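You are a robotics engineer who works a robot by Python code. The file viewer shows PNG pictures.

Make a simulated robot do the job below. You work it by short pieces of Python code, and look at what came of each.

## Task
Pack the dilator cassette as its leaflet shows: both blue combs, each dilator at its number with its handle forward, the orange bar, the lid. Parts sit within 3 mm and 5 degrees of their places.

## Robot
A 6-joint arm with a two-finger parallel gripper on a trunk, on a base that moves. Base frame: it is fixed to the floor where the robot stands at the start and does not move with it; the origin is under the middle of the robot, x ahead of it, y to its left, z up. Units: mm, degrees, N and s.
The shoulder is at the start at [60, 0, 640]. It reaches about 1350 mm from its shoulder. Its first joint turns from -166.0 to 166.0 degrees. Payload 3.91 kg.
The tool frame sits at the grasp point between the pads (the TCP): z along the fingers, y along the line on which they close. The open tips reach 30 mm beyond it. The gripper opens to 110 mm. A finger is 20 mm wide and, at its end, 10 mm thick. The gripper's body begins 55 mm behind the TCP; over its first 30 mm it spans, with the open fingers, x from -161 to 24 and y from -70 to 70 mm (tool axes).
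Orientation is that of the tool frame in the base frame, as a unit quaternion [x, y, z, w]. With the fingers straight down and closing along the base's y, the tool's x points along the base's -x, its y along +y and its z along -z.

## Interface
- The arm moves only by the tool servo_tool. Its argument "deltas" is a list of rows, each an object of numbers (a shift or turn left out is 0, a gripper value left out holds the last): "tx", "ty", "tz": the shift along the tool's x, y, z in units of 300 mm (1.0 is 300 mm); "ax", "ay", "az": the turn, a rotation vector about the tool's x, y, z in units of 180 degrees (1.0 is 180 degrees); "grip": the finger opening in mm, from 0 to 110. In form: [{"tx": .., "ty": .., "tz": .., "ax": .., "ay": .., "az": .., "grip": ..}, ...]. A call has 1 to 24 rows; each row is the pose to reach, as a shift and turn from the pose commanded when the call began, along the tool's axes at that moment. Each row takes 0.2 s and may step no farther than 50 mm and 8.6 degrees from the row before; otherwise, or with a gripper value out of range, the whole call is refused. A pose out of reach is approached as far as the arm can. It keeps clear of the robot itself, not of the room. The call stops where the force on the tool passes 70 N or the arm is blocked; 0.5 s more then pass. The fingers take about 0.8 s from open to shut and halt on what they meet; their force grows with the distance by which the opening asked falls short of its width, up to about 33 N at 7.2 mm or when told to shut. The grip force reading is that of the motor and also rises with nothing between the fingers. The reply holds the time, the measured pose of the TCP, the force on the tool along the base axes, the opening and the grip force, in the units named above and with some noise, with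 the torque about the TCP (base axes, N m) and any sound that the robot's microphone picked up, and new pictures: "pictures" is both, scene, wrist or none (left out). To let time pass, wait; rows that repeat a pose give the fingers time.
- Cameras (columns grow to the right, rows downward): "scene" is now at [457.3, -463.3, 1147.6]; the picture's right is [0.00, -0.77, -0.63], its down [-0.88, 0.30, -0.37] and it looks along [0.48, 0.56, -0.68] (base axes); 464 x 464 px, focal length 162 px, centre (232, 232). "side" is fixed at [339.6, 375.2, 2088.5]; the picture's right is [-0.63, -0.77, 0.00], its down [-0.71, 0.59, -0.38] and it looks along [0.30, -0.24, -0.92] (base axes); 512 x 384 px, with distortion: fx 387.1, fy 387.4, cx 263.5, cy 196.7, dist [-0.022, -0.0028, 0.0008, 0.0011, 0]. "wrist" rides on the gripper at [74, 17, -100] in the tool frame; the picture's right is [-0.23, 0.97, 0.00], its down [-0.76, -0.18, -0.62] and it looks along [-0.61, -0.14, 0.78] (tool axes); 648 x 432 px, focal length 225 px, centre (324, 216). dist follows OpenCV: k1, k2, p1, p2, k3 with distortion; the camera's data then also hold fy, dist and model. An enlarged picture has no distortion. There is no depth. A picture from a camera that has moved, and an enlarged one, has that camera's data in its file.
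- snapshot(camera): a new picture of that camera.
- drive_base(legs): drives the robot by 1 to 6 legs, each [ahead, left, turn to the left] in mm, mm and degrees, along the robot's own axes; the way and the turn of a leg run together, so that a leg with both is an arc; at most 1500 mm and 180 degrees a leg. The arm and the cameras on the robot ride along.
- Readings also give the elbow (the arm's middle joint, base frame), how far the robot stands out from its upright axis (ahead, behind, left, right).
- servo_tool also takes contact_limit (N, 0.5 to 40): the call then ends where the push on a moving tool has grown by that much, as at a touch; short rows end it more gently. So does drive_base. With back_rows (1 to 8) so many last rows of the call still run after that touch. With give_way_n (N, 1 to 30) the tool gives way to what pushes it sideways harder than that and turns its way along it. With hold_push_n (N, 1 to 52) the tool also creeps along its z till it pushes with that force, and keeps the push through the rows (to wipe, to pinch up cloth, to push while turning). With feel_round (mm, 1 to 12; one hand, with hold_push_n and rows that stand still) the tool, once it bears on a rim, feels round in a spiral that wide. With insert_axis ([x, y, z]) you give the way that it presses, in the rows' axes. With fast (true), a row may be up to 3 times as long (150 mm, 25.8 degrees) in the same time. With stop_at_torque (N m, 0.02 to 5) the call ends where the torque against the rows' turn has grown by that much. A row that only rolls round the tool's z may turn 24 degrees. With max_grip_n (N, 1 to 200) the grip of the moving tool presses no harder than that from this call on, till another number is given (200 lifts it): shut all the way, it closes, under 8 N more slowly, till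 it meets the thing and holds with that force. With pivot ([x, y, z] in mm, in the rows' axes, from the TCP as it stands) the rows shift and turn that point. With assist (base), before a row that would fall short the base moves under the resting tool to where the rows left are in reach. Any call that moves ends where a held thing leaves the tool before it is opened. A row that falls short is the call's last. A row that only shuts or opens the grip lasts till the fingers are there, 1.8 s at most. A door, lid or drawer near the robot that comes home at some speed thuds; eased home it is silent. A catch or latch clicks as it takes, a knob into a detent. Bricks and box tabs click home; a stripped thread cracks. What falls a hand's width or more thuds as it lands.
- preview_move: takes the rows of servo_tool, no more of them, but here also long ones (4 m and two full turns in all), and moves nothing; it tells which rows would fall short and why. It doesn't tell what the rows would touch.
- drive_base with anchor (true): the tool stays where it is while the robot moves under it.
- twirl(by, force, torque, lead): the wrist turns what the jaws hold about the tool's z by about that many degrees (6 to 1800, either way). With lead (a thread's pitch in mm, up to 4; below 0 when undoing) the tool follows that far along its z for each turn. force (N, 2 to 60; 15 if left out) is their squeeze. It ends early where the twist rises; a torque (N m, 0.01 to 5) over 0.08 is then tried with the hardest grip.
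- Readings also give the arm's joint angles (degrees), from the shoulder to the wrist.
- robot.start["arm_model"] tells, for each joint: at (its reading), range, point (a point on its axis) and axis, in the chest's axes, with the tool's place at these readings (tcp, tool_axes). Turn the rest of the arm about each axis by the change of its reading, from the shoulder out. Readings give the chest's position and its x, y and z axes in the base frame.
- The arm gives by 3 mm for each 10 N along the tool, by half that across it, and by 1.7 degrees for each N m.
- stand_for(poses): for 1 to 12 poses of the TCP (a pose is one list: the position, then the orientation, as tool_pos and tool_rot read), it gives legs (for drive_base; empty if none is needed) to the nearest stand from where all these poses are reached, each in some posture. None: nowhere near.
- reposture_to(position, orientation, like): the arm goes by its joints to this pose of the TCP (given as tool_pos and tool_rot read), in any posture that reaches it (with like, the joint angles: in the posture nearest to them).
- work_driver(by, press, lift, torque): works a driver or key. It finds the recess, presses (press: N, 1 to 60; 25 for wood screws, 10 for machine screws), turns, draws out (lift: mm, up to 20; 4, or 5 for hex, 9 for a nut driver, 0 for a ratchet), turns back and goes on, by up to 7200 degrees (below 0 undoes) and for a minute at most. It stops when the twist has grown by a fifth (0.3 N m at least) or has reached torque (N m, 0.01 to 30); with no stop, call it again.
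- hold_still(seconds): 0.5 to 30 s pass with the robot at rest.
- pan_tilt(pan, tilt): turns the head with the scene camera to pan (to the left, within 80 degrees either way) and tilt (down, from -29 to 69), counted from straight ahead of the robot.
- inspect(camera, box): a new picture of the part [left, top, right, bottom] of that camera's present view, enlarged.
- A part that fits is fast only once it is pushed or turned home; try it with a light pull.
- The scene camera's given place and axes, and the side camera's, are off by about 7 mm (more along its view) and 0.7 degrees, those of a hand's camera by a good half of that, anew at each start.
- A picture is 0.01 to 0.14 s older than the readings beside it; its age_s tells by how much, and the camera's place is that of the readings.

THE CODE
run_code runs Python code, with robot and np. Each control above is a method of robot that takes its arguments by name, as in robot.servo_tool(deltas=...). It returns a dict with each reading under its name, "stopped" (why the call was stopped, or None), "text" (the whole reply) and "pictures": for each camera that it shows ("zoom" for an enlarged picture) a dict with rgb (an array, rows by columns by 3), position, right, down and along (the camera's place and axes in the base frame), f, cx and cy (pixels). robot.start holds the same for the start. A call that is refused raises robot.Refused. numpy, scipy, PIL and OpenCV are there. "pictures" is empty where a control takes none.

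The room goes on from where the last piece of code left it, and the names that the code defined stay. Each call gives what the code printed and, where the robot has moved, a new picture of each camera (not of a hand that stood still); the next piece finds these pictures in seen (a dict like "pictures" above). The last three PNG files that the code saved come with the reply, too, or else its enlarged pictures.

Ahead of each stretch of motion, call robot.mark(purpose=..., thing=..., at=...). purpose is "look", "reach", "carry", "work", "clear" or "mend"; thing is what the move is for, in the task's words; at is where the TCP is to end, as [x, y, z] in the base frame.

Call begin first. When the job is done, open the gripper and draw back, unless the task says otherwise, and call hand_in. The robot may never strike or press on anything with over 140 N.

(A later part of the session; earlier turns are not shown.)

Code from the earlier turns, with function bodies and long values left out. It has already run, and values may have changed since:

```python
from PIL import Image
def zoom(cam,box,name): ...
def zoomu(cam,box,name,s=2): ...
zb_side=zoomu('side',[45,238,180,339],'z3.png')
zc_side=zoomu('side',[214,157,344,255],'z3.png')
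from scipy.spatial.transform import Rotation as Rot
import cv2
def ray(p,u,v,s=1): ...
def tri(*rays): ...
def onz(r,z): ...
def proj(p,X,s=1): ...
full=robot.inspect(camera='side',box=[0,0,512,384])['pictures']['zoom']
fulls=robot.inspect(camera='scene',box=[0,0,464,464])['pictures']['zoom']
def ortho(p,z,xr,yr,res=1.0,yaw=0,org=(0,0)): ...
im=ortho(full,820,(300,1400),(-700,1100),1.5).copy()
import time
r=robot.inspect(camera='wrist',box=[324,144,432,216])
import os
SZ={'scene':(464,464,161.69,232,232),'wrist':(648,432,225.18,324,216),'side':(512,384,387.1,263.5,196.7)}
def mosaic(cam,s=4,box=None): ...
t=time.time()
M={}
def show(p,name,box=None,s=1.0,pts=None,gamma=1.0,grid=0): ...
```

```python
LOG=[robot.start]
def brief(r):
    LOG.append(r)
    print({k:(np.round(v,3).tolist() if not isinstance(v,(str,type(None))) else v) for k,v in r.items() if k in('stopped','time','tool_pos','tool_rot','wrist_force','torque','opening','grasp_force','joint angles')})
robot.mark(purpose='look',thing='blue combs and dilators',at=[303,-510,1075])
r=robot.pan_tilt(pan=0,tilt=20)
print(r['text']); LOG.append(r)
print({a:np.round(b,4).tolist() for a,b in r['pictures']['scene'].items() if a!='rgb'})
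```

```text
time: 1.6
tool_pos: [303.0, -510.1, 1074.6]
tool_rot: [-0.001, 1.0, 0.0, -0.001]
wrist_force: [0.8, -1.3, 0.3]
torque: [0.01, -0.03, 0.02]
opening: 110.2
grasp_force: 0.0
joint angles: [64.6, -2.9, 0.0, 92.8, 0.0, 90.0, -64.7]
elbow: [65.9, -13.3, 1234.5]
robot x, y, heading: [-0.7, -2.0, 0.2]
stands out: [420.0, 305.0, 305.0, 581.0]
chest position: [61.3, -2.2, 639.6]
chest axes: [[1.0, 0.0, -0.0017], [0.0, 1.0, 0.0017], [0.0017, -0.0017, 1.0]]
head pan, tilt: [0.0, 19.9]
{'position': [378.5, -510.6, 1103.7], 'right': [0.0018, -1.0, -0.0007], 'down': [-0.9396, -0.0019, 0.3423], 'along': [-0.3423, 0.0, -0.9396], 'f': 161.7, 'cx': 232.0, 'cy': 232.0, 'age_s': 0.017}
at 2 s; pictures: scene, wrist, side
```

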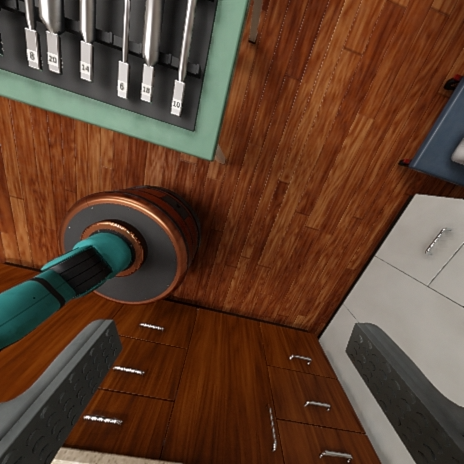

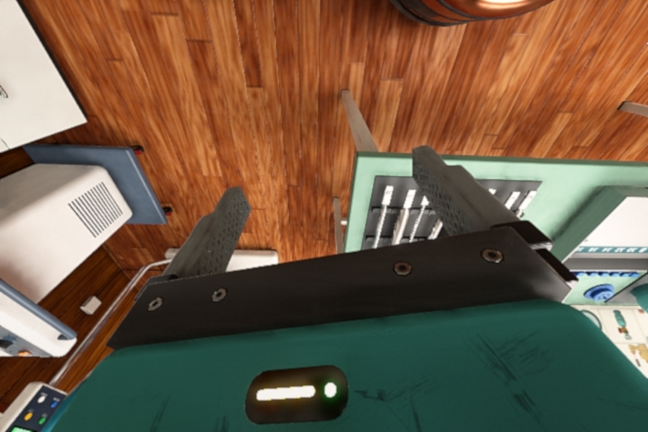

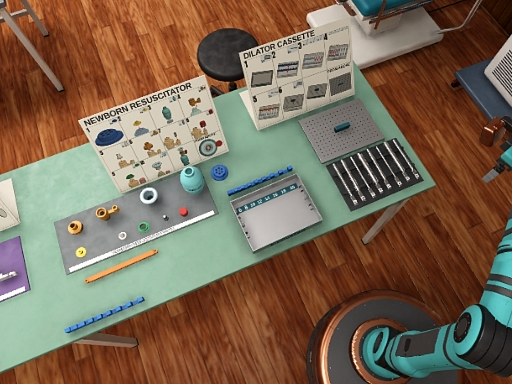

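```python
M['scene1']=mosaic('scene',5)
zr=zoomu('side',[448,105,512,153],'z1.png')
zr2=zoomu('side',[460,145,512,184],'z2.png')
print(proj(zr,M['scene1']['position'],2), proj(zr2,[[313,-455,1045],[293,-455,1045],[313,-445,1045],[293,-445,1045]],2))
show(M['scene1'],'a.png',[0,1500,2320,2320],s=0.6,gamma=0.7,pts=proj(M['scene1'],[[313,-455,1044.6],[293,-455,1044.6],[313,-565.2,1044.6],[293,-565.2,1044.6]]))
```

```text
z1.png (384, 512, 3) {'f': 3021.3, 'cx': -1446.0, 'cy': 725.3}
z2.png (384, 512, 3) {'f': 3729.9, 'cx': -1902.0, 'cy': 505.5}
[615.05 553.56] [[437.37 580.02]
 [541.42 670.19]
 [396.43 616.95]
 [500.5  707.5 ]]
at 2 s; pictures: z1.png, z2.png, a.png
```

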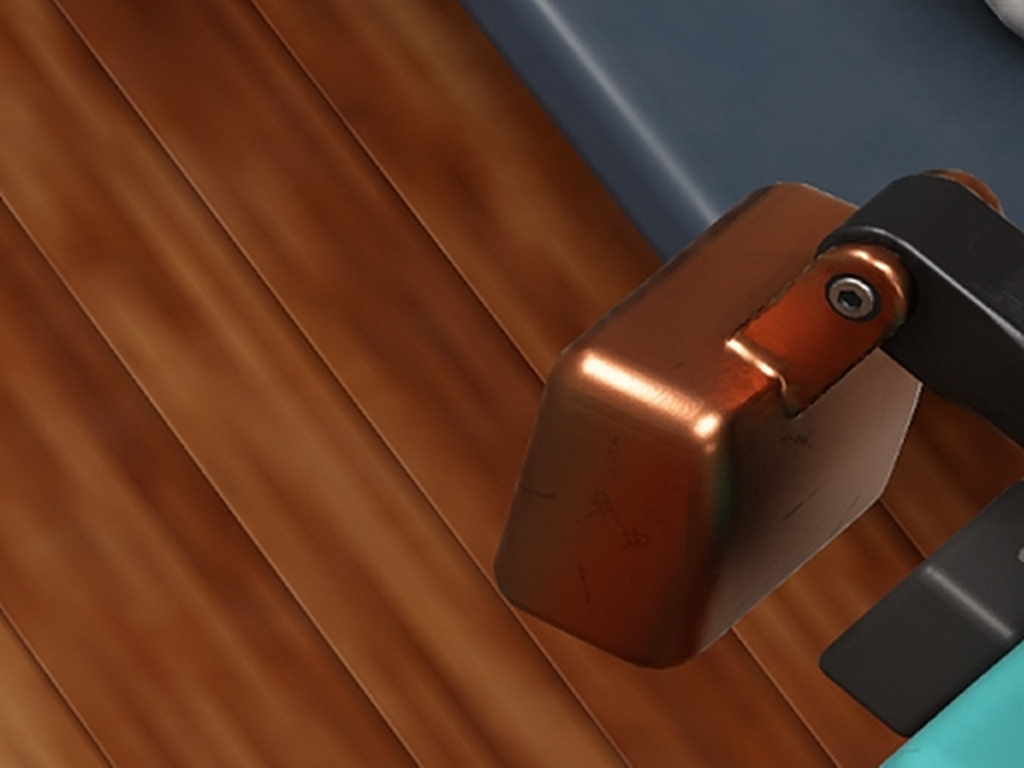

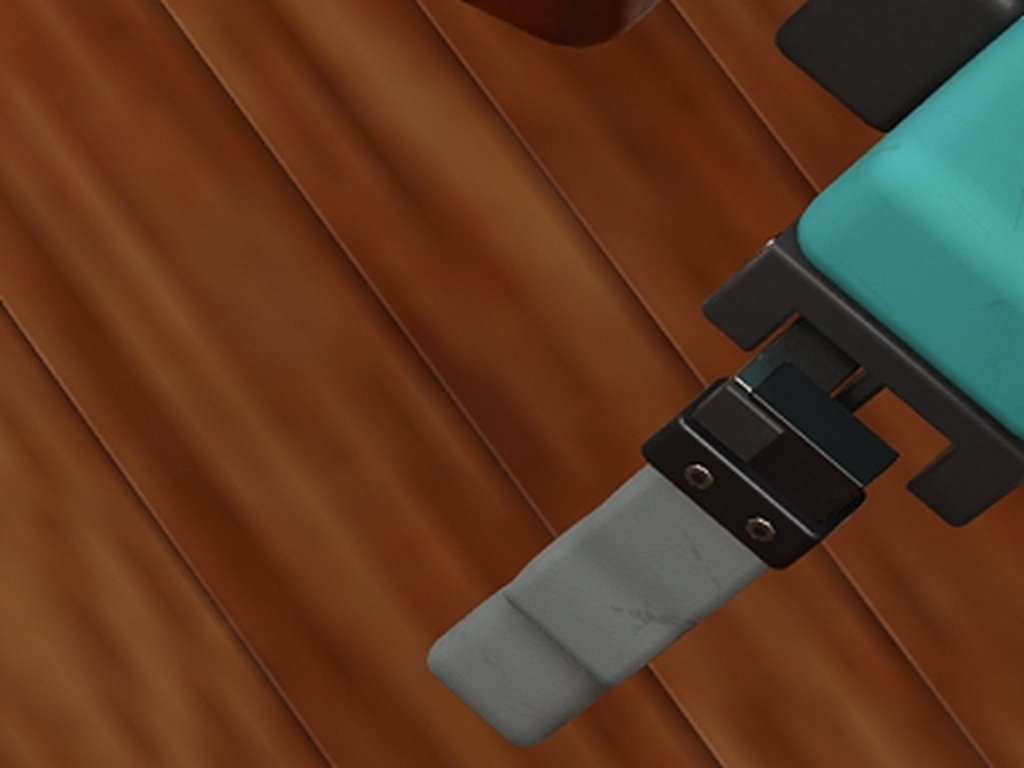

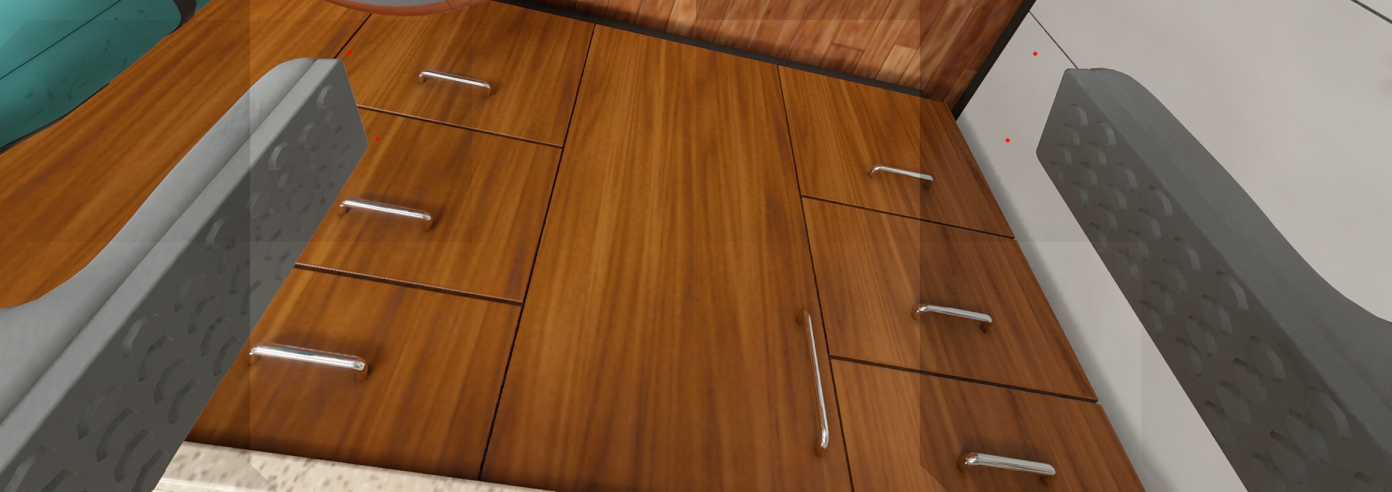

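```python
print({a:np.round(b,4).tolist() for a,b in seen['wrist'].items() if a!='rgb'})
print({a:np.round(b,4).tolist() for a,b in seen['scene'].items() if a!='rgb'})
RD=Rot.from_quat([0,1,0,0])
def Ry(yaw): return Rot.from_euler('z',yaw,degrees=True)*RD
class S: pass
S.p=np.array([303.0,-510.1,1074.8]); S.R=Rot.from_quat([-0.001,1,0,-0.0005])
def rows_for(poses):
    rows=[]
    for p,R,g in poses:
        d=S.R.inv().apply(np.asarray(p,float)-S.p)/300; a=(S.R.inv()*R).as_rotvec(degrees=True)/180
        row=dict(tx=float(d[0]),ty=float(d[1]),tz=float(d[2]),ax=float(a[0]),ay=float(a[1]),az=float(a[2]))
        if g is not None: row['grip']=float(g)
        rows.append(row)
    return rows
r=robot.preview_move(deltas=rows_for([([690,-80,1000],Ry(60),None),([800,13,920],Ry(75),None),([800,13,855],Ry(75),None),([750,682,950],Ry(75),None),([750,682,855],Ry(75),None),([852,560,852],Ry(75),None),([671,50,950],Ry(-14),None),([530,-450,860],Ry(-14),None),([777,-365,862],Ry(75),None)]))
print(r['text'])
```

```text
{'position': [228.4, -494.6, 1175.9], 'right': [0.2249, 0.9744, 0.0002], 'down': [0.7638, -0.1764, 0.621], 'along': [0.605, -0.1396, -0.7838], 'f': 225.2, 'cx': 324.0, 'cy': 216.0, 'age_s': 0.04}
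{'position': [378.5, -510.6, 1103.7], 'right': [0.0018, -1.0, -0.0007], 'down': [-0.9396, -0.0019, 0.3423], 'along': [-0.3423, 0.0, -0.9396], 'f': 161.7, 'cx': 232.0, 'cy': 232.0, 'age_s': 0.017}
every row is in reach
at 2 s; pictures: scene, wrist, side
```

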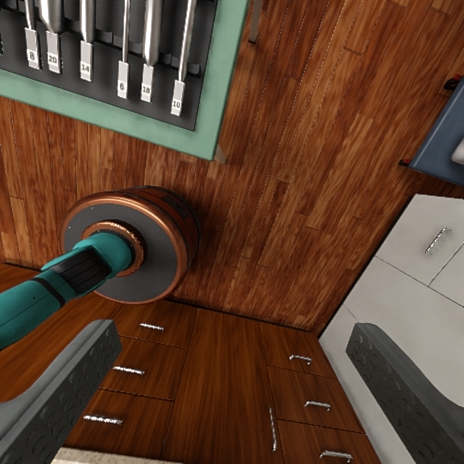

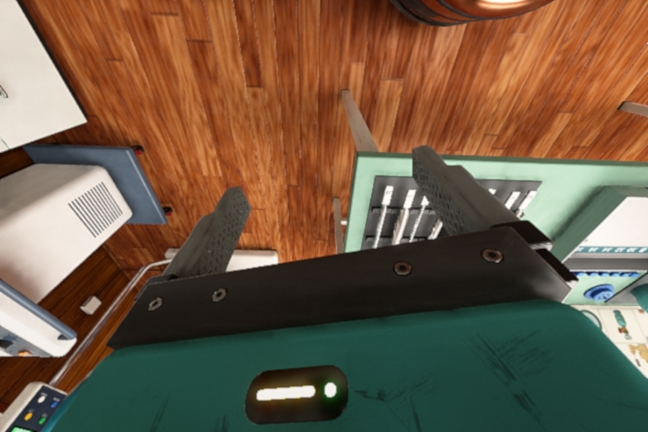

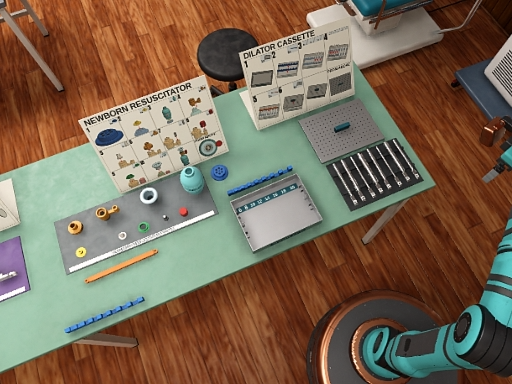

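```python
from scipy.spatial.transform import Slerp
def path_pts(pts,rad=40):
    pts=[np.asarray(p,float) for p in pts]; out=[pts[0]]
    for i in range(1,len(pts)-1):
        a,b,c=pts[i-1:i+2]; la,lc=np.linalg.norm(b-a),np.linalg.norm(c-b)
        rr=rad[i-1] if hasattr(rad,'__len__') else rad
        ra=min(rr,la*(1 if i==1 else .5)); rc=min(rr,lc*(1 if i==len(pts)-2 else .5))
        p0=b+(a-b)/la*ra;p1=b+(c-b)/lc*rc
        for t in np.linspace(0,1,16): out.append((1-t)**2*p0+2*t*(1-t)*b+t*t*p1)
    out.append(pts[-1]); out=np.array(out)
    s=np.r_[0,np.cumsum(np.linalg.norm(np.diff(out,axis=0),axis=1))]
    return out,s
def plan(pts,R=None,grip=None,vmax=45,acc=12,rad=40,rspan=(0,1),gspan=(0,1),wmax=8.0):
    P,s=path_pts([S.p]+list(pts),rad); L=max(s[-1],1e-6)
    if R is None: R=S.R
    sl=Slerp([0,1],Rot.concatenate([S.R,R]))
    for n in range(1,100):
        v=np.minimum(vmax,acc*np.minimum(np.arange(1,n+1),np.arange(n,0,-1)))
        if v.sum()<L: continue
        f=np.cumsum(v)/v.sum()
        fr=np.clip((f-rspan[0])/(rspan[1]-rspan[0]),0,1)
        if np.max(np.diff(np.r_[0,fr]))*np.degrees((S.R.inv()*R).magnitude())<=wmax: break
    poses=[]
    for a,b in zip(f,fr):
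        p=np.array([np.interp(a*L,s,P[:,k]) for k in range(3)])
        g=None
        if grip is not None and a>=gspan[0]: g=grip
        poses.append((p,sl(b),g))
    return poses
def run(poses,**kw):
    for i in range(0,len(poses),24):
        ch=poses[i:i+24]
        r=robot.servo_tool(deltas=rows_for(ch),**kw)
        S.last=r
        if r['stopped']:
            S.p=np.array(r['tool_pos'],float); S.R=Rot.from_quat(r['tool_rot']); print(r['text']); LOG.append(r); return r
        S.p=np.array(ch[-1][0],float); S.R=ch[-1][1]
    brief(r)
    print(' rows',len(poses),'meas-cmd',np.array(r['tool_pos'])-S.p,(Rot.from_quat(r['tool_rot'])*S.R.inv()).as_rotvec(degrees=True), [l for l in r['text'].split('\n') if 'sound' in l or 'heard' in l or 'mean' in l])
    return r
def grab(tag,cams=('scene','wrist'),ss=5,sw=5,bs=None,bw=(0,0,648,350)):
    for c in cams:
        m=mosaic(c,ss,bs) if c=='scene' else mosaic(c,sw,bw)
        m['tp']=np.array(S.last['tool_pos'],float); m['tR']=Rot.from_quat(S.last['tool_rot']); m['open']=S.last['opening']; m['cp']=S.p.copy(); m['cR']=S.R
        M[c+tag]=m
        print(c,'in tool',m['tR'].inv().apply(m['position']-m['tp']))
for k,l in (('scene0',LOG[0]),('wrist0',LOG[0]),('scene1',LOG[1])):
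    M[k]['tp']=np.array(l['tool_pos'],float);M[k]['tR']=Rot.from_quat(l['tool_rot']);M[k]['open']=110.2
robot.mark(purpose='reach',thing='blue comb',at=[800,13,857])
r=run(plan([[590,-230,1020]],Ry(38),None))
grab('2')
```

```text
{'stopped': None, 'time': 5.2, 'tool_pos': [588.6, -230.0, 1022.9], 'tool_rot': [-0.326, 0.945, -0.002, -0.002], 'wrist_force': [0.9, 0.6, -0.4], 'torque': [0.0, -0.03, 0.0], 'opening': 110.2, 'grasp_force': 0.0, 'joint angles': [23.4, -2.1, 0.0, 97.4, -0.2, 84.6, -61.4]}
 rows 12 meas-cmd [-1.4  0.   2.9] [-0.29  0.14  0.07] []
scene in tool [-75.45  -0.21 -29.28]
wrist in tool [  73.55   16.94 -100.37]
at 5 s; pictures: scene, wrist, side, 195_zoom.png, 196_zoom.png, 197_zoom.png
```

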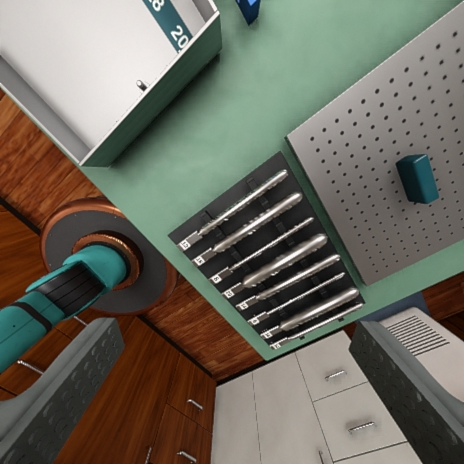

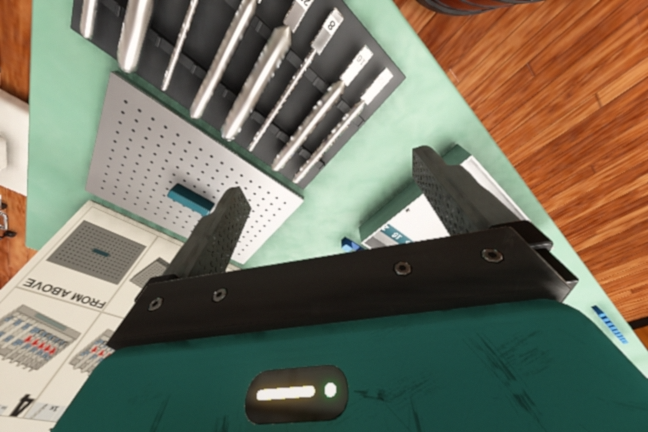

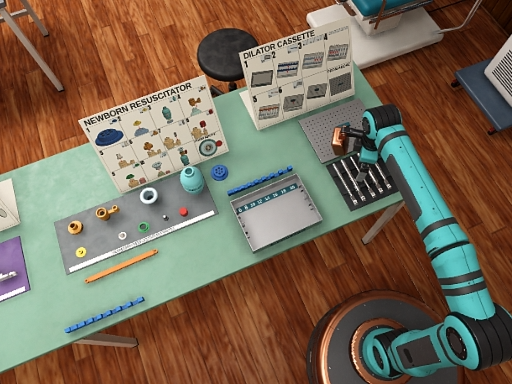

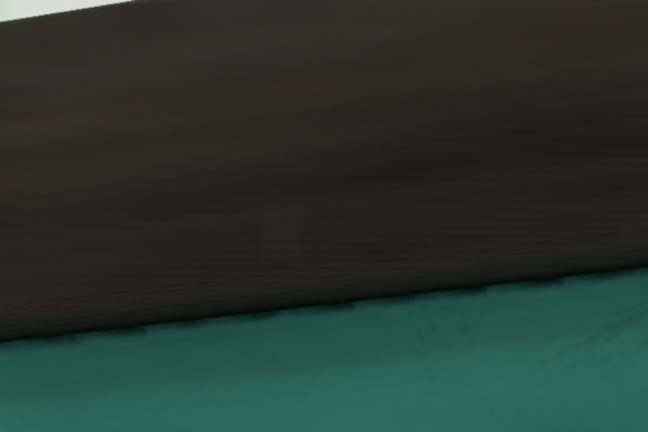

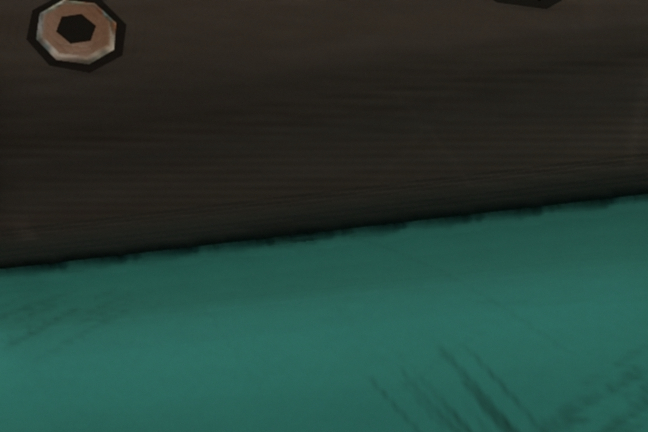

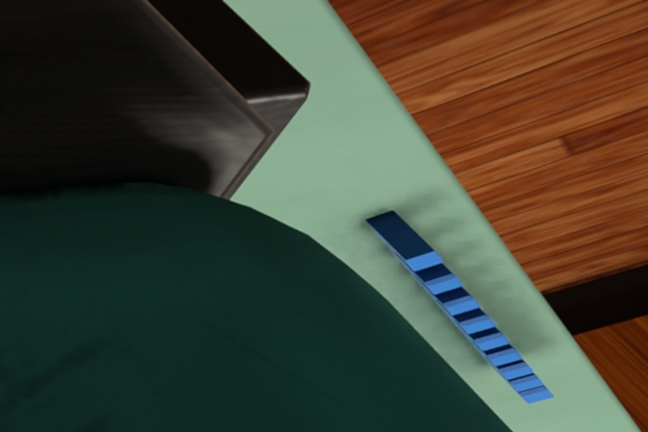

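```python
print(S.last['head pan, tilt'], S.last['chest position'],S.last['chest axes'],S.last['robot x, y, heading'])
r=run(plan([[715,-20,985]],Ry(70),40))
print(S.last['head pan, tilt'], S.last['chest position'],np.array(S.last['chest axes']).tolist(),S.last['robot x, y, heading'])
grab('3')
show(M['scene3'],'a.png',s=0.5)
```

```text
[0.0, 19.9] [61.9, -0.8, 639.7] [[1.0, 0.0, -0.0026], [0.0, 1.0, 0.0007], [0.0026, -0.0007, 1.0]] [-0.7, -2.0, 0.2]
{'stopped': None, 'time': 7.6, 'tool_pos': [713.5, -19.1, 985.7], 'tool_rot': [-0.572, 0.821, -0.001, -0.002], 'wrist_force': [0.4, -0.1, 0.1], 'torque': [-0.01, 0.01, -0.02], 'opening': 40.0, 'grasp_force': 0.0, 'joint angles': [1.5, 5.4, 0.0, 92.6, -0.3, 81.8, -71.3]}
 rows 9 meas-cmd [-1.5  0.9  0.7] [-0.23  0.12 -0.27] []
[0.0, 19.9] [62.4, -0.3, 639.7] [[1.0, 0.0, -0.0035], [0.0, 1.0, 0.0001], [0.0035, -0.0001, 1.0]] [-0.7, -2.0, 0.2]
scene in tool [-75.62  -0.15 -30.13]
wrist in tool [  72.22   17.16 -101.47]
at 8 s; pictures: scene, wrist, side, a.png
```

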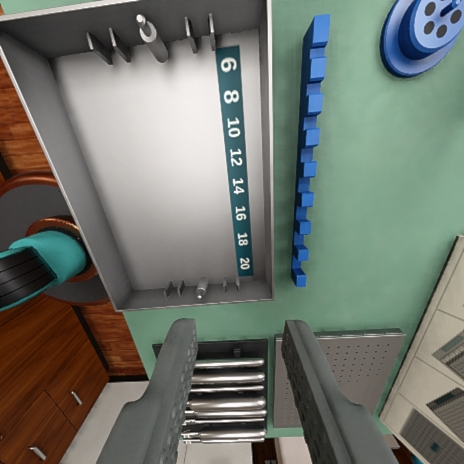

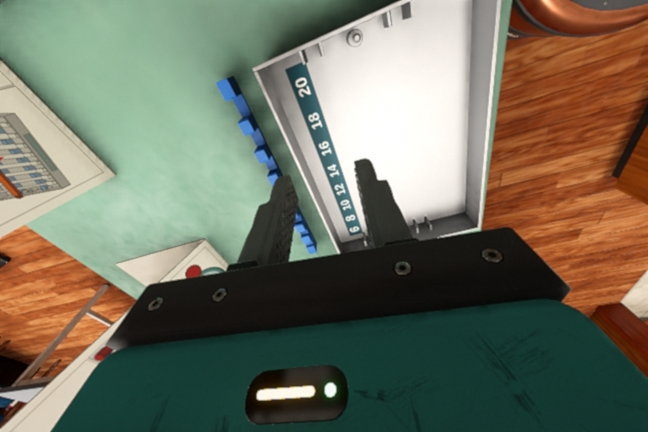

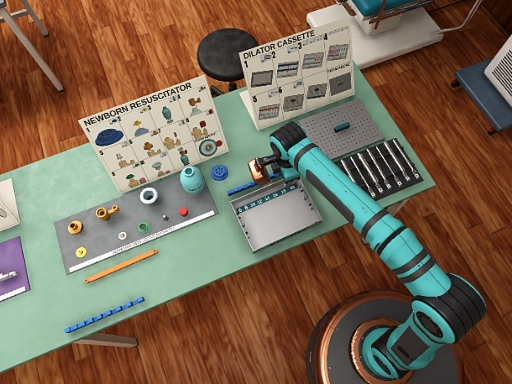

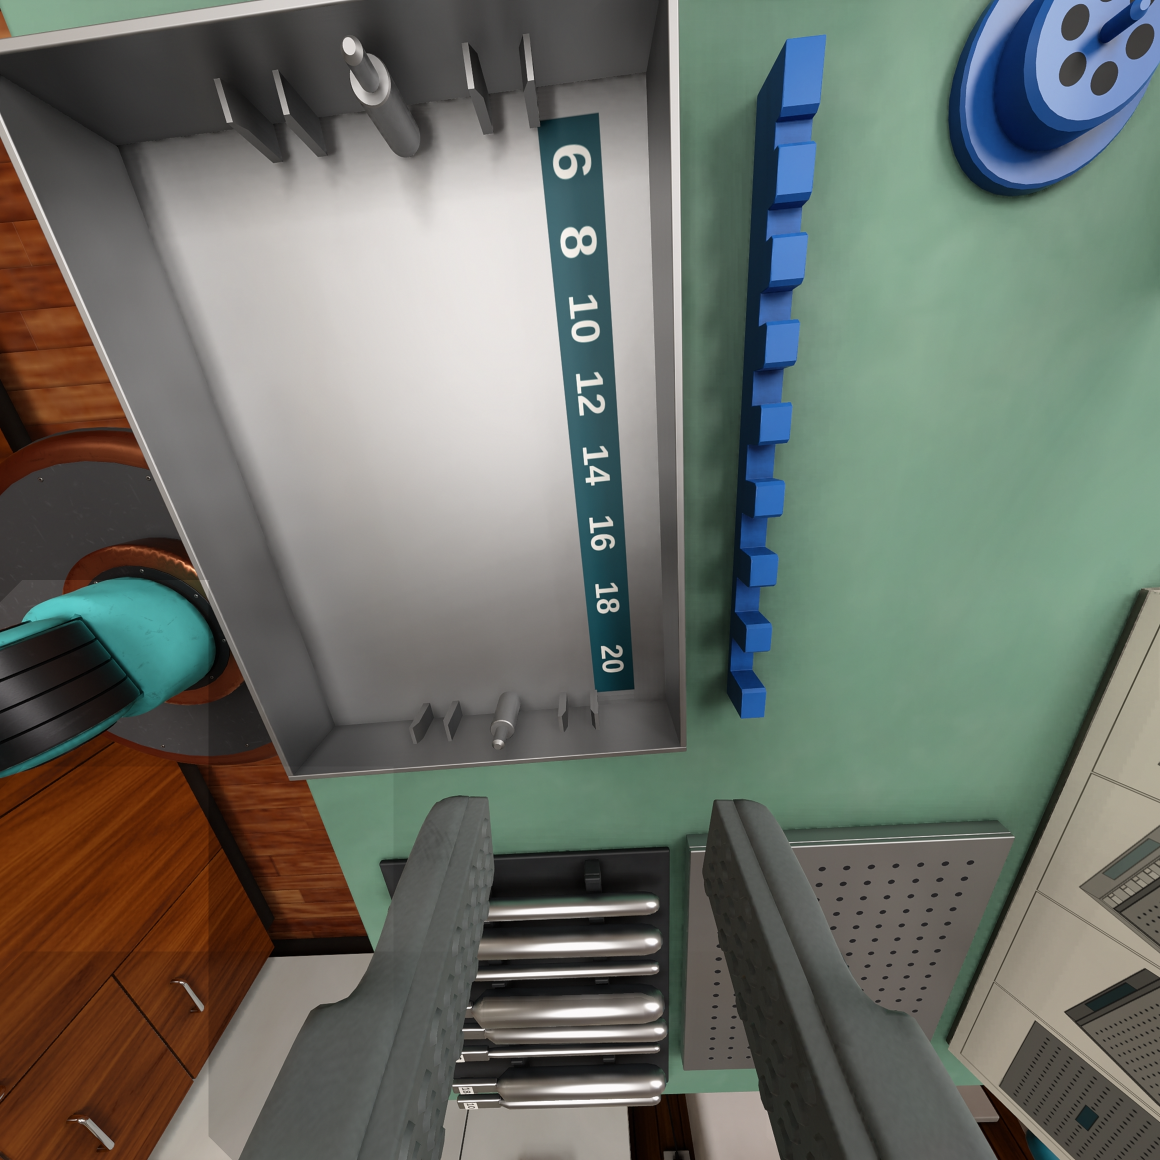

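```python
from scipy.sparse import lil_matrix
def camR(p): 
    return Rot.from_matrix(np.stack([p['right'],p['down'],p['along']],1))
def setpose(p,pos,R):
    m=R.as_matrix(); p['position']=np.array(pos,float); p['right'],p['down'],p['along']=m[:,0],m[:,1],m[:,2]
def keep0():
    for k,m in M.items():
        if 'p0' not in m: m['p0']=np.array(m['position'],float); m['R0']=camR(m); m['gray']=cv2.cvtColor(m['rgb'],cv2.COLOR_RGB2GRAY)
keep0()
def rect(p,O,A,B,na,nb,res,key='gray'):
    a,b=np.meshgrid(np.arange(na)*res,np.arange(nb)*res)
    P=O+a[...,None]*A+b[...,None]*B
    uv=(proj(p,P)-.5).astype(np.float32); d=(P-p['position'])@p['along']
    h,w=p['rgb'].shape[:2]
    ok=(d>10)&(uv[...,0]>1)&(uv[...,0]<w-2)&(uv[...,1]>1)&(uv[...,1]<h-2)
    uv[~ok]=-10
    return cv2.remap(p[key],uv[...,0],uv[...,1],cv2.INTER_LINEAR),ok
def plane_tracks(keys,O,A,B,la,lb,res,half,srch,refs,nmax=60,thr=0.85,mind=None,maskf=None):
    na,nb=int(la/res),int(lb/res); I={};OK={}
    for k in keys:
        im,ok=rect(M[k],O,A,B,na,nb,res); im=im.astype(np.float32)
        if maskf is not None: ok&=maskf(rect(M[k],O,A,B,na,nb,res,'rgb')[0])
        I[k]=cv2.GaussianBlur(im,(0,0),1.2); OK[k]=cv2.erode(ok.astype(np.uint8),np.ones((2*half+1,2*half+1),np.uint8),borderValue=0)
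    tr=[]; used=np.zeros((nb,na),np.uint8)
    for ref in refs:
        c=cv2.goodFeaturesToTrack(I[ref],nmax,0.02,mind or half,mask=OK[ref]*(1-used),blockSize=9)
        if c is None: continue
        for x,y in c[:,0].astype(int):
            T=I[ref][y-half:y+half+1,x-half:x+half+1]; X=O+x*res*A+y*res*B
            obs={ref:proj(M[ref],X)}
            for k in keys:
                if k==ref or not OK[k][y,x]: continue
                x0,y0=max(0,x-half-srch),max(0,y-half-srch)
                Wd=I[k][y0:y+half+srch+1,x0:x+half+srch+1]
                C=cv2.matchTemplate(Wd,T,cv2.TM_CCOEFF_NORMED); _,mv,_,(i,j)=cv2.minMaxLoc(C)
                if mv<thr or i<1 or j<1 or i>=C.shape[1]-1 or j>=C.shape[0]-1: continue
                q=C[j-1:j+2,i-1:i+2].astype(float)
                g=np.array([q[1,2]-q[1,0],q[2,1]-q[0,1]])/2; hxy=(q[2,2]+q[0,0]-q[0,2]-q[2,0])/4
                Hs=np.array([[q[1,2]+q[1,0]-2*q[1,1],hxy],[hxy,q[2,1]+q[0,1]-2*q[1,1]]])
                ev=np.linalg.eigvalsh(Hs)
                if ev[1]>-0.004: continue
                d=-np.linalg.solve(Hs,g)
                if np.abs(d).max()>1: continue
                obs[k]=proj(M[k],O+(x0+i+half+d[0])*res*A+(y0+j+half+d[1])*res*B)
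            if len(obs)>=2: tr.append(dict(X=X,obs=obs)); cv2.circle(used,(int(x),int(y)),mind or half,1,-1)
    return tr,I
def uv_axes(yaw):
    c,s=np.cos(np.radians(yaw)),np.sin(np.radians(yaw)); return np.array([c,s,0]),np.array([-s,c,0])
U,V=uv_axes(-14.4); Z=np.array([0,0,1.])
keys=list(M.keys())
def wood(rgb):
    r=cv2.blur(rgb,(5,5)).astype(float); return (r[...,0]>1.25*r[...,1])&(r[...,1]>1.1*r[...,2])&(r[...,0]>35)
def stats(tr): 
    from collections import Counter
    return len(tr),dict(Counter(k for t in tr for k in t['obs']))
trF,I=plane_tracks(keys,np.array([-500,-1400,0.]),np.array([1.,0,0]),np.array([0,1.,0]),2400,2800,2.0,24,25,keys,80,0.8,40,wood); print(stats(trF))
LO=np.array([980.9,-120,821.]); LA=np.array([860.3,-523,821])-LO; LA/=np.linalg.norm(LA); LB=np.array([1126,-159.1,1080.4])-LO; LB-=LA*(LB@LA); LB/=np.linalg.norm(LB)
trL,I=plane_tracks(keys,LO,LA,LB,420,297,0.5,20,30,['scene0','side0'],80,0.8); print(stats(trL))
C0=np.array([671,50.6,0])
trN,I=plane_tracks(keys,C0+30*U+130*V+823*Z,-V,U,260,70,0.3,24,35,['scene3'],16,0.8); print(stats(trN))
show(np.vstack([I[k][::-1] for k in ('side0','scene0','scene3','wrist3')]).astype(np.uint8),'a.png')
```

```text
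(105, {'side0': 30, 'scene1': 76, 'wrist0': 24, 'scene0': 41, 'wrist2': 21, 'wrist3': 23, 'scene2': 15})
(104, {'scene0': 104, 'wrist2': 22, 'side0': 95, 'scene3': 18, 'wrist3': 6})
(16, {'scene3': 16, 'side0': 16, 'scene0': 14, 'wrist0': 9, 'wrist3': 16, 'scene2': 1, 'wrist2': 3})
at 8 s; pictures: a.png
```

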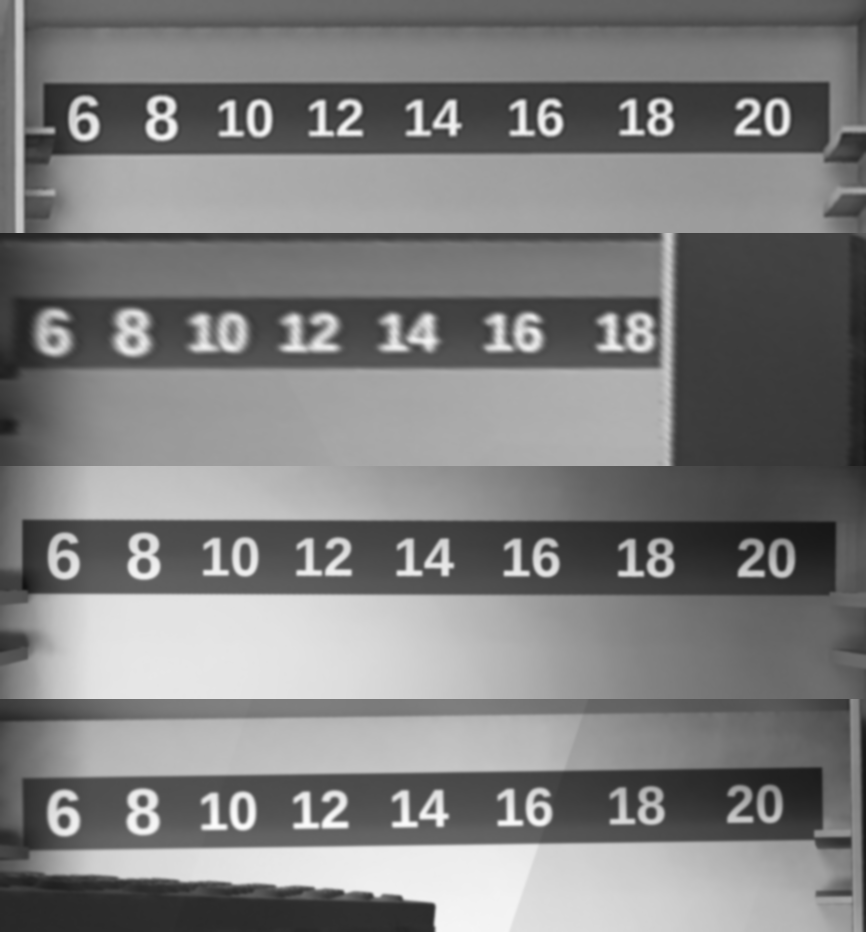

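```python
def tiles(items,name,half=50,s=4,cols=3,gamma=0.6,mark=None):
    ims=[]
    for n,(k,c) in enumerate(items):
        p=M[k] if isinstance(k,str) else k
        x0,y0=int(round((c[0]-half)/10)*10),int(round((c[1]-half)/10)*10)
        im=show(p,None,[x0,y0,x0+2*half,y0+2*half],s,gamma=gamma,pts=None if mark is None else mark[n]).copy()
        cv2.putText(im,f'{k if isinstance(k,str) else ""} {x0},{y0}',(3,14),0,0.5,(255,255,0),1)
        ims.append(im)
    while len(ims)%cols: ims.append(np.zeros_like(ims[0]))
    Image.fromarray(np.vstack([np.hstack(ims[i:i+cols]) for i in range(0,len(ims),cols)])).save(name)
tiles([('scene3',(960,1670)),('scene3',(1440,1670)),('scene2',(580,1670)),('scene2',(1780,1680)),('scene1',(580,1670)),('scene1',(1780,1680))],'a.png',half=100,s=2.5,cols=2)
tiles([('wrist3',(1440,940)),('wrist3',(1810,860)),('wrist2',(1190,1000)),('wrist2',(2110,800))],'b.png',half=100,s=2.5,cols=2,gamma=0.5)
```

```text
at 8 s; pictures: a.png, b.png
```

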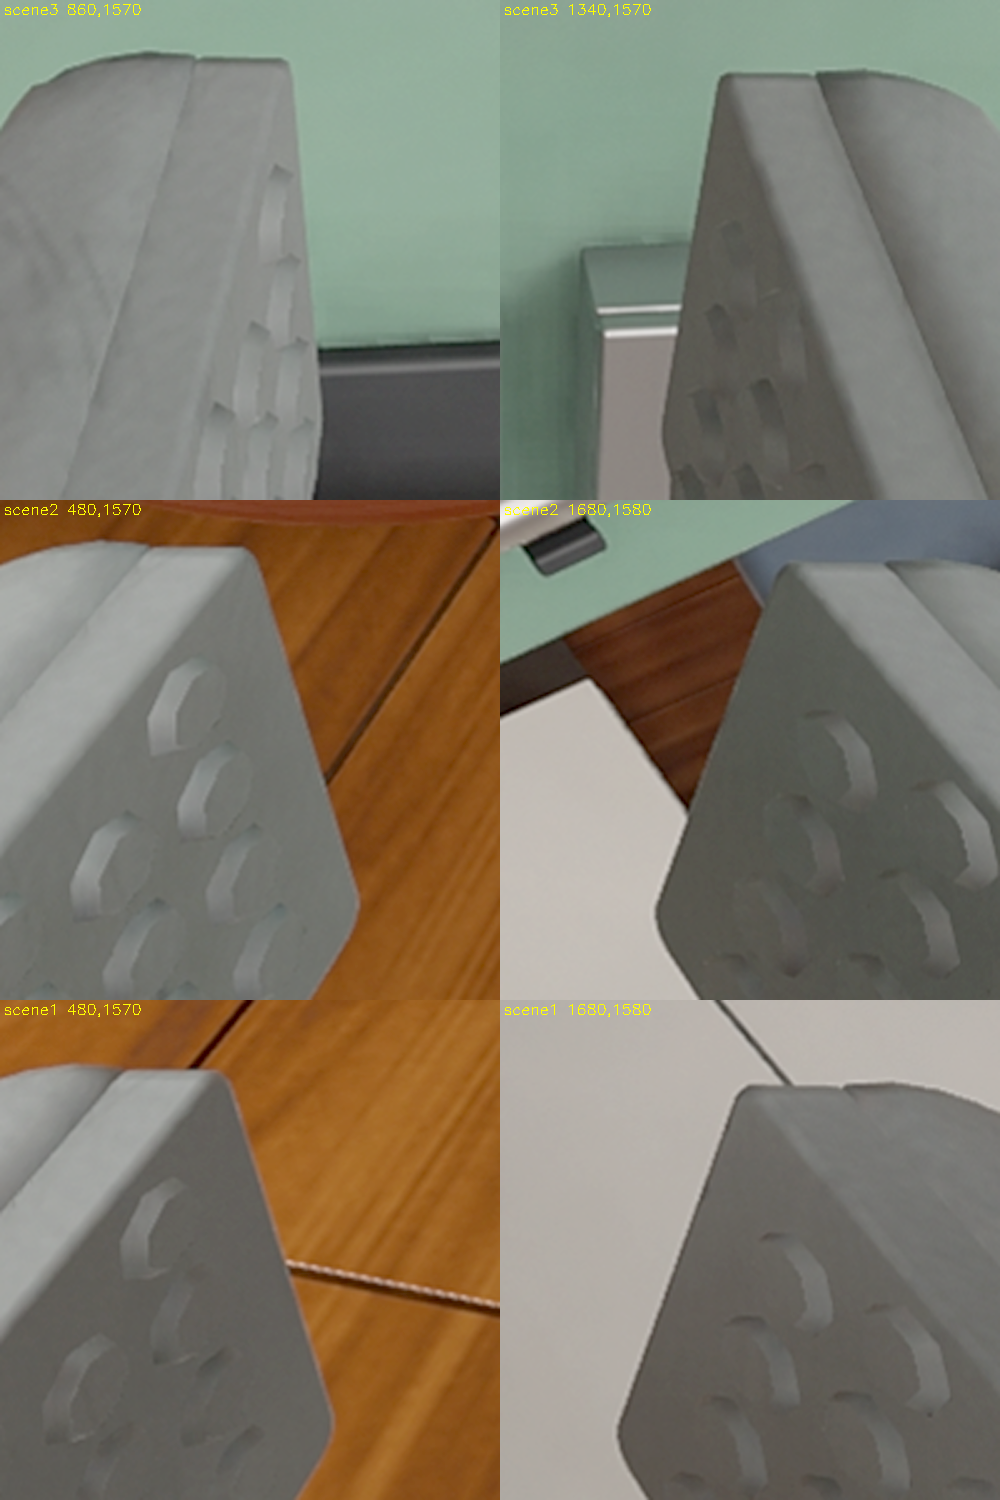

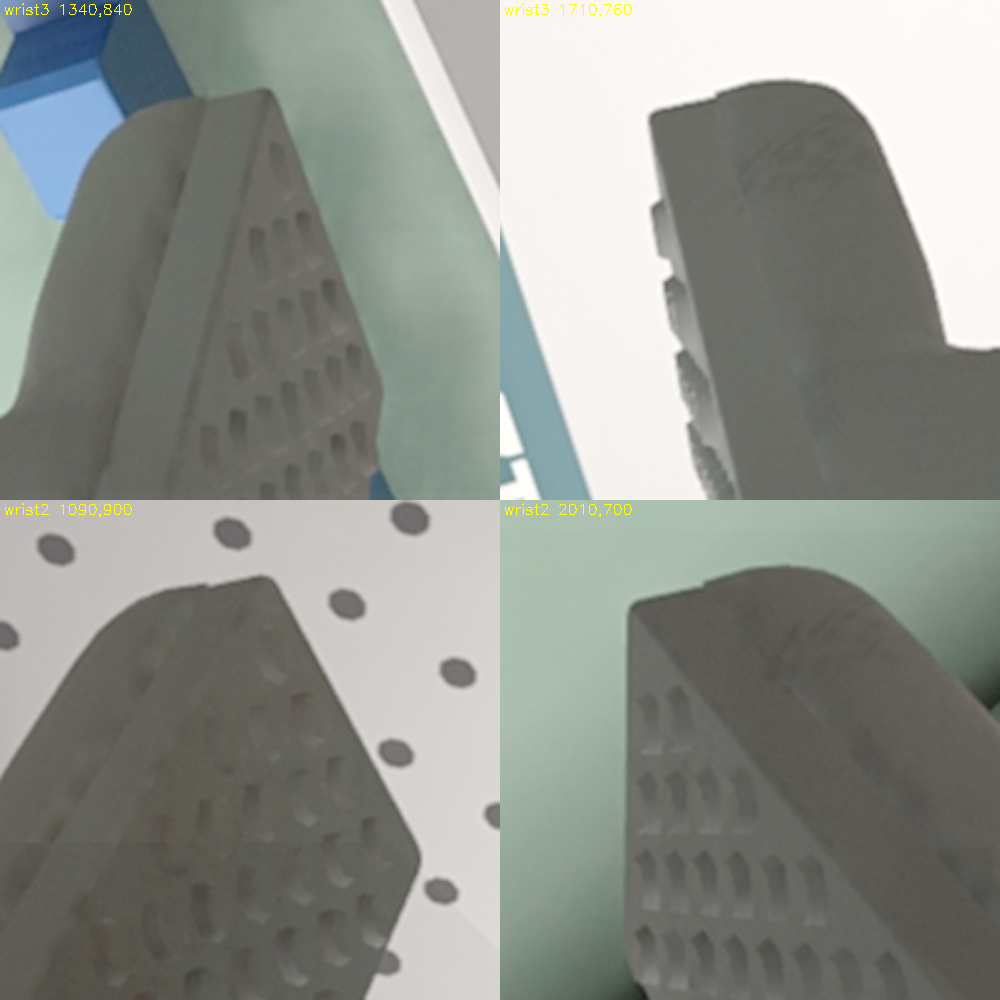

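```python
import scipy.sparse as sp, scipy.sparse.linalg as spl
FING={'scene3':[(-1,1,976,1594),(1,1,989.6,1738),(-1,-1,1428,1599.2),(1,-1,1404,1742.8)],
'scene2':[(-1,1,582,1589.2),(1,1,625.2,1732.8),(-1,-1,1792.4,1604.4),(1,-1,1740.8,1747.2)],
'scene1':[(-1,1,571.6,1598),(1,1,614.8,1741.2),(-1,-1,1776.4,1614),(1,-1,1725.6,1756)],
'wrist3':[(1,-1,1449.2,874.4),(-1,-1,1494,995.2),(1,1,1769.2,805.2)],
'wrist2':[(1,-1,1198.4,929.2),(-1,-1,1259.6,1043.2),(1,1,2061.6,741.2),(-1,1,2059.6,887.2)]}
HW0=(np.array([74,17,-100.]),M['wrist2']['tR'].inv()*M['wrist2']['R0']); HS0=(np.array([-75.5,0,-29.3]),M['scene2']['tR'].inv()*M['scene2']['R0'])
PAR={'hw':np.zeros(6),'hs':np.zeros(6),'side':np.zeros(6),'fing':np.array([10,0.5]),'f':np.zeros(3)}
def rv(a): return Rot.from_rotvec(np.radians(a))
PLAY={'scene1':[2,2,2,1,1,1]}
def toolpose(k,P):
    t=P['T'+k[5:]]; return M[k]['tp']+t[:3],rv(t[3:])*M[k]['tR']
def campose(k,P):
    m=M[k]
    if k.startswith('side'): return m['p0']+P['side'][:3],rv(P['side'][3:])*m['R0']
    if k=='scene0': return m['p0']+P['s0'][:3],rv(P['s0'][3:])*m['R0']
    tp,tR=toolpose(k,P)
    H,h=(HW0,P['hw']) if k.startswith('wrist') else (HS0,P['hs']+P['s'+k[5:]])
    return tp+tR.apply(H[0]+h[:3]),tR*rv(h[3:])*H[1]
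def pj(k,pose,X):
    m=M[k]; c=pose[1].inv().apply(X-pose[0]); return c[...,:2]/c[...,2:]*m['f']+[m['cx'],m['cy']]
def BA(tracks,keys,iters=12,extra=None,play=(.3,.3,.3,.15,.15,.15),verbose=True):
    for k in keys:
        if not k.startswith('side'): PAR.setdefault('T'+k[5:],np.zeros(6))
        if k.startswith('scene'): PAR.setdefault('s'+k[5:],np.zeros(6))
    names=list(PAR); off=np.r_[0,np.cumsum([len(PAR[n]) for n in names])]
    x=np.concatenate([PAR[n] for n in names]).astype(float); X=np.array([t['X'] for t in tracks],float)
    ob={k:(np.array([i for i,t in enumerate(tracks) if k in t['obs']],int),np.array([t['obs'][k] for t in tracks if k in t['obs']]).reshape(-1,2)) for k in keys}
    zi=np.array([i for i,t in enumerate(tracks) if 'z' in t],int); zn=[tracks[i]['z'] for i in zi]
    def res(x,X):
        P={n:x[off[i]:off[i+1]] for i,n in enumerate(names)}; r=[];pi=[]; poses={k:campose(k,P) for k in keys}
        for k in keys:
            i,o=ob[k]
            if len(i): r.append(((pj(k,poses[k],X[i])-o)/0.6).ravel()); pi.append(np.repeat(i,2))
        r.append((X[zi,2]-np.array([0 if n=='floor' else P[n][0] for n in zn]))/np.array([1.0 if n=='floor' else .1 for n in zn])); pi.append(zi)
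        nrob=sum(map(len,r))
        for k,fl in FING.items():
            if k not in keys: continue
            a=np.array(fl); tp,tR=toolpose(k,P)
            Q=np.c_[a[:,0]*P['fing'][0],a[:,1]*(M[k]['open']/2+P['fing'][1]),np.full(len(a),30.)]
            r.append(((pj(k,poses[k],tp+tR.apply(Q))-a[:,2:])/1.0).ravel())
        r+= [P['hw']/[4,4,4,.5,.5,.5],P['hs']/[7,7,7,.8,.8,.8],P['side']/[10,10,20,.8,.8,.8],P['f'],(P['fing']-[10,.5])/1.0]
        for n in names:
            if n[0]=='T': r.append(P[n]/[.8,.8,.8,.15,.15,.15])
            if n[0]=='s' and n!='side': r.append(P[n]/([8,8,8,1,1,1] if n=='s0' else PLAY.get('scene'+n[1:],play)))
        return np.concatenate(r),np.concatenate(pi),nrob,P,poses
    for it in range(iters):
        r,pi,nrob,P,poses=res(x,X); c=max(2.0,30*0.5**it)
        w=np.ones(len(r)); w[:nrob]=1/np.sqrt(1+(r[:nrob]/c)**2)
        if it>=iters-3: w[:nrob]**=2
        Jc=np.zeros((len(r),len(x)))
        for j in range(len(x)):
            y=x.copy(); y[j]+=1e-4; Jc[:,j]=(res(y,X)[0]-r)/1e-4
        d=[(res(x,X+np.eye(3)[a]*1e-4)[0]-r)[:nrob]/1e-4 for a in range(3)]
        Jp=sp.csr_matrix((np.concatenate(d),(np.tile(np.arange(nrob),3),np.concatenate([pi*3+a for a in range(3)]))),shape=(len(r),X.size))
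        J=sp.diags(w)@sp.hstack([Jp,sp.csr_matrix(Jc)]); Hh=(J.T@J).toarray()+np.eye(J.shape[1])*1e-6
        st=-np.linalg.solve(Hh,J.T@(w*r)); X=X+st[:X.size].reshape(-1,3); x=x+st[X.size:]
    r,pi,nrob,P,poses=res(x,X); PAR.update({n:v.copy() for n,v in P.items()})
    for t,q in zip(tracks,X): t['X']=q
    for k in keys:
        setpose(M[k],*poses[k]); i,o=ob[k]
        if len(i) and verbose:
            e=np.linalg.norm(pj(k,poses[k],X[i])-o,axis=1); print(k,len(i),'med %.2f'%np.median(e),'>2px',(e>2).sum())
    if verbose:
        for n in names: print(n,PAR[n])
for t in trF: t['z']='floor'
for t in trN: t['z']='zN'
PAR['zN']=np.array([823.])
t0=time.time();BA(trF+trL+trN,keys);print(time.time()-t0)
```

```text
side0 141 med 0.11 >2px 12
scene0 159 med 0.11 >2px 12
wrist0 33 med 0.32 >2px 4
scene1 76 med 0.25 >2px 5
scene2 16 med 0.16 >2px 0
wrist2 46 med 0.12 >2px 4
scene3 34 med 0.11 >2px 1
wrist3 45 med 0.14 >2px 0
hw [-2.28 -0.45 -0.23 -0.01  0.39  0.12]
hs [ 2.92  3.83  2.96 -0.17  0.03 -0.79]
side [ 1.27 -5.62  1.97  0.13  0.04  0.47]
fing [9.57 0.74]
f [0. 0. 0.]
zN [826.42]
T0 [ 0.24 -0.33 -0.3  -0.01 -0.02 -0.07]
s0 [-0.84  1.48 -0.13 -0.33 -0.5   0.39]
T1 [-0.21 -0.43  0.02  0.   -0.01 -0.04]
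s1 [-1.14 -2.02 -0.18 -0.07 -0.11  0.02]
T2 [-0.03  0.13 -0.47  0.17 -0.08 -0.13]
s2 [-0.08 -0.58 -0.07  0.02  0.   -0.02]
T3 [-0.    0.65  0.49  0.04  0.03  0.02]
s3 [ 0.11  0.64  0.08 -0.02  0.   -0.01]
0.7184293270111084
at 8 s; pictures: none, as the robot has not moved
```

```python
LC=np.array([772,-360,0.])
ims=[]
for k in ('side0','scene0','scene2','wrist2','scene3'):
    ims.append(rect(M[k],LC+120*U+150*V+833*Z,-V,-U,600,480,0.5,'rgb')[0])
ims.append(ims[0]*0)
show(np.vstack([np.hstack(ims[:3]),np.hstack(ims[3:])]),'a.png',s=0.8)
```

```text
at 8 s; pictures: a.png
```

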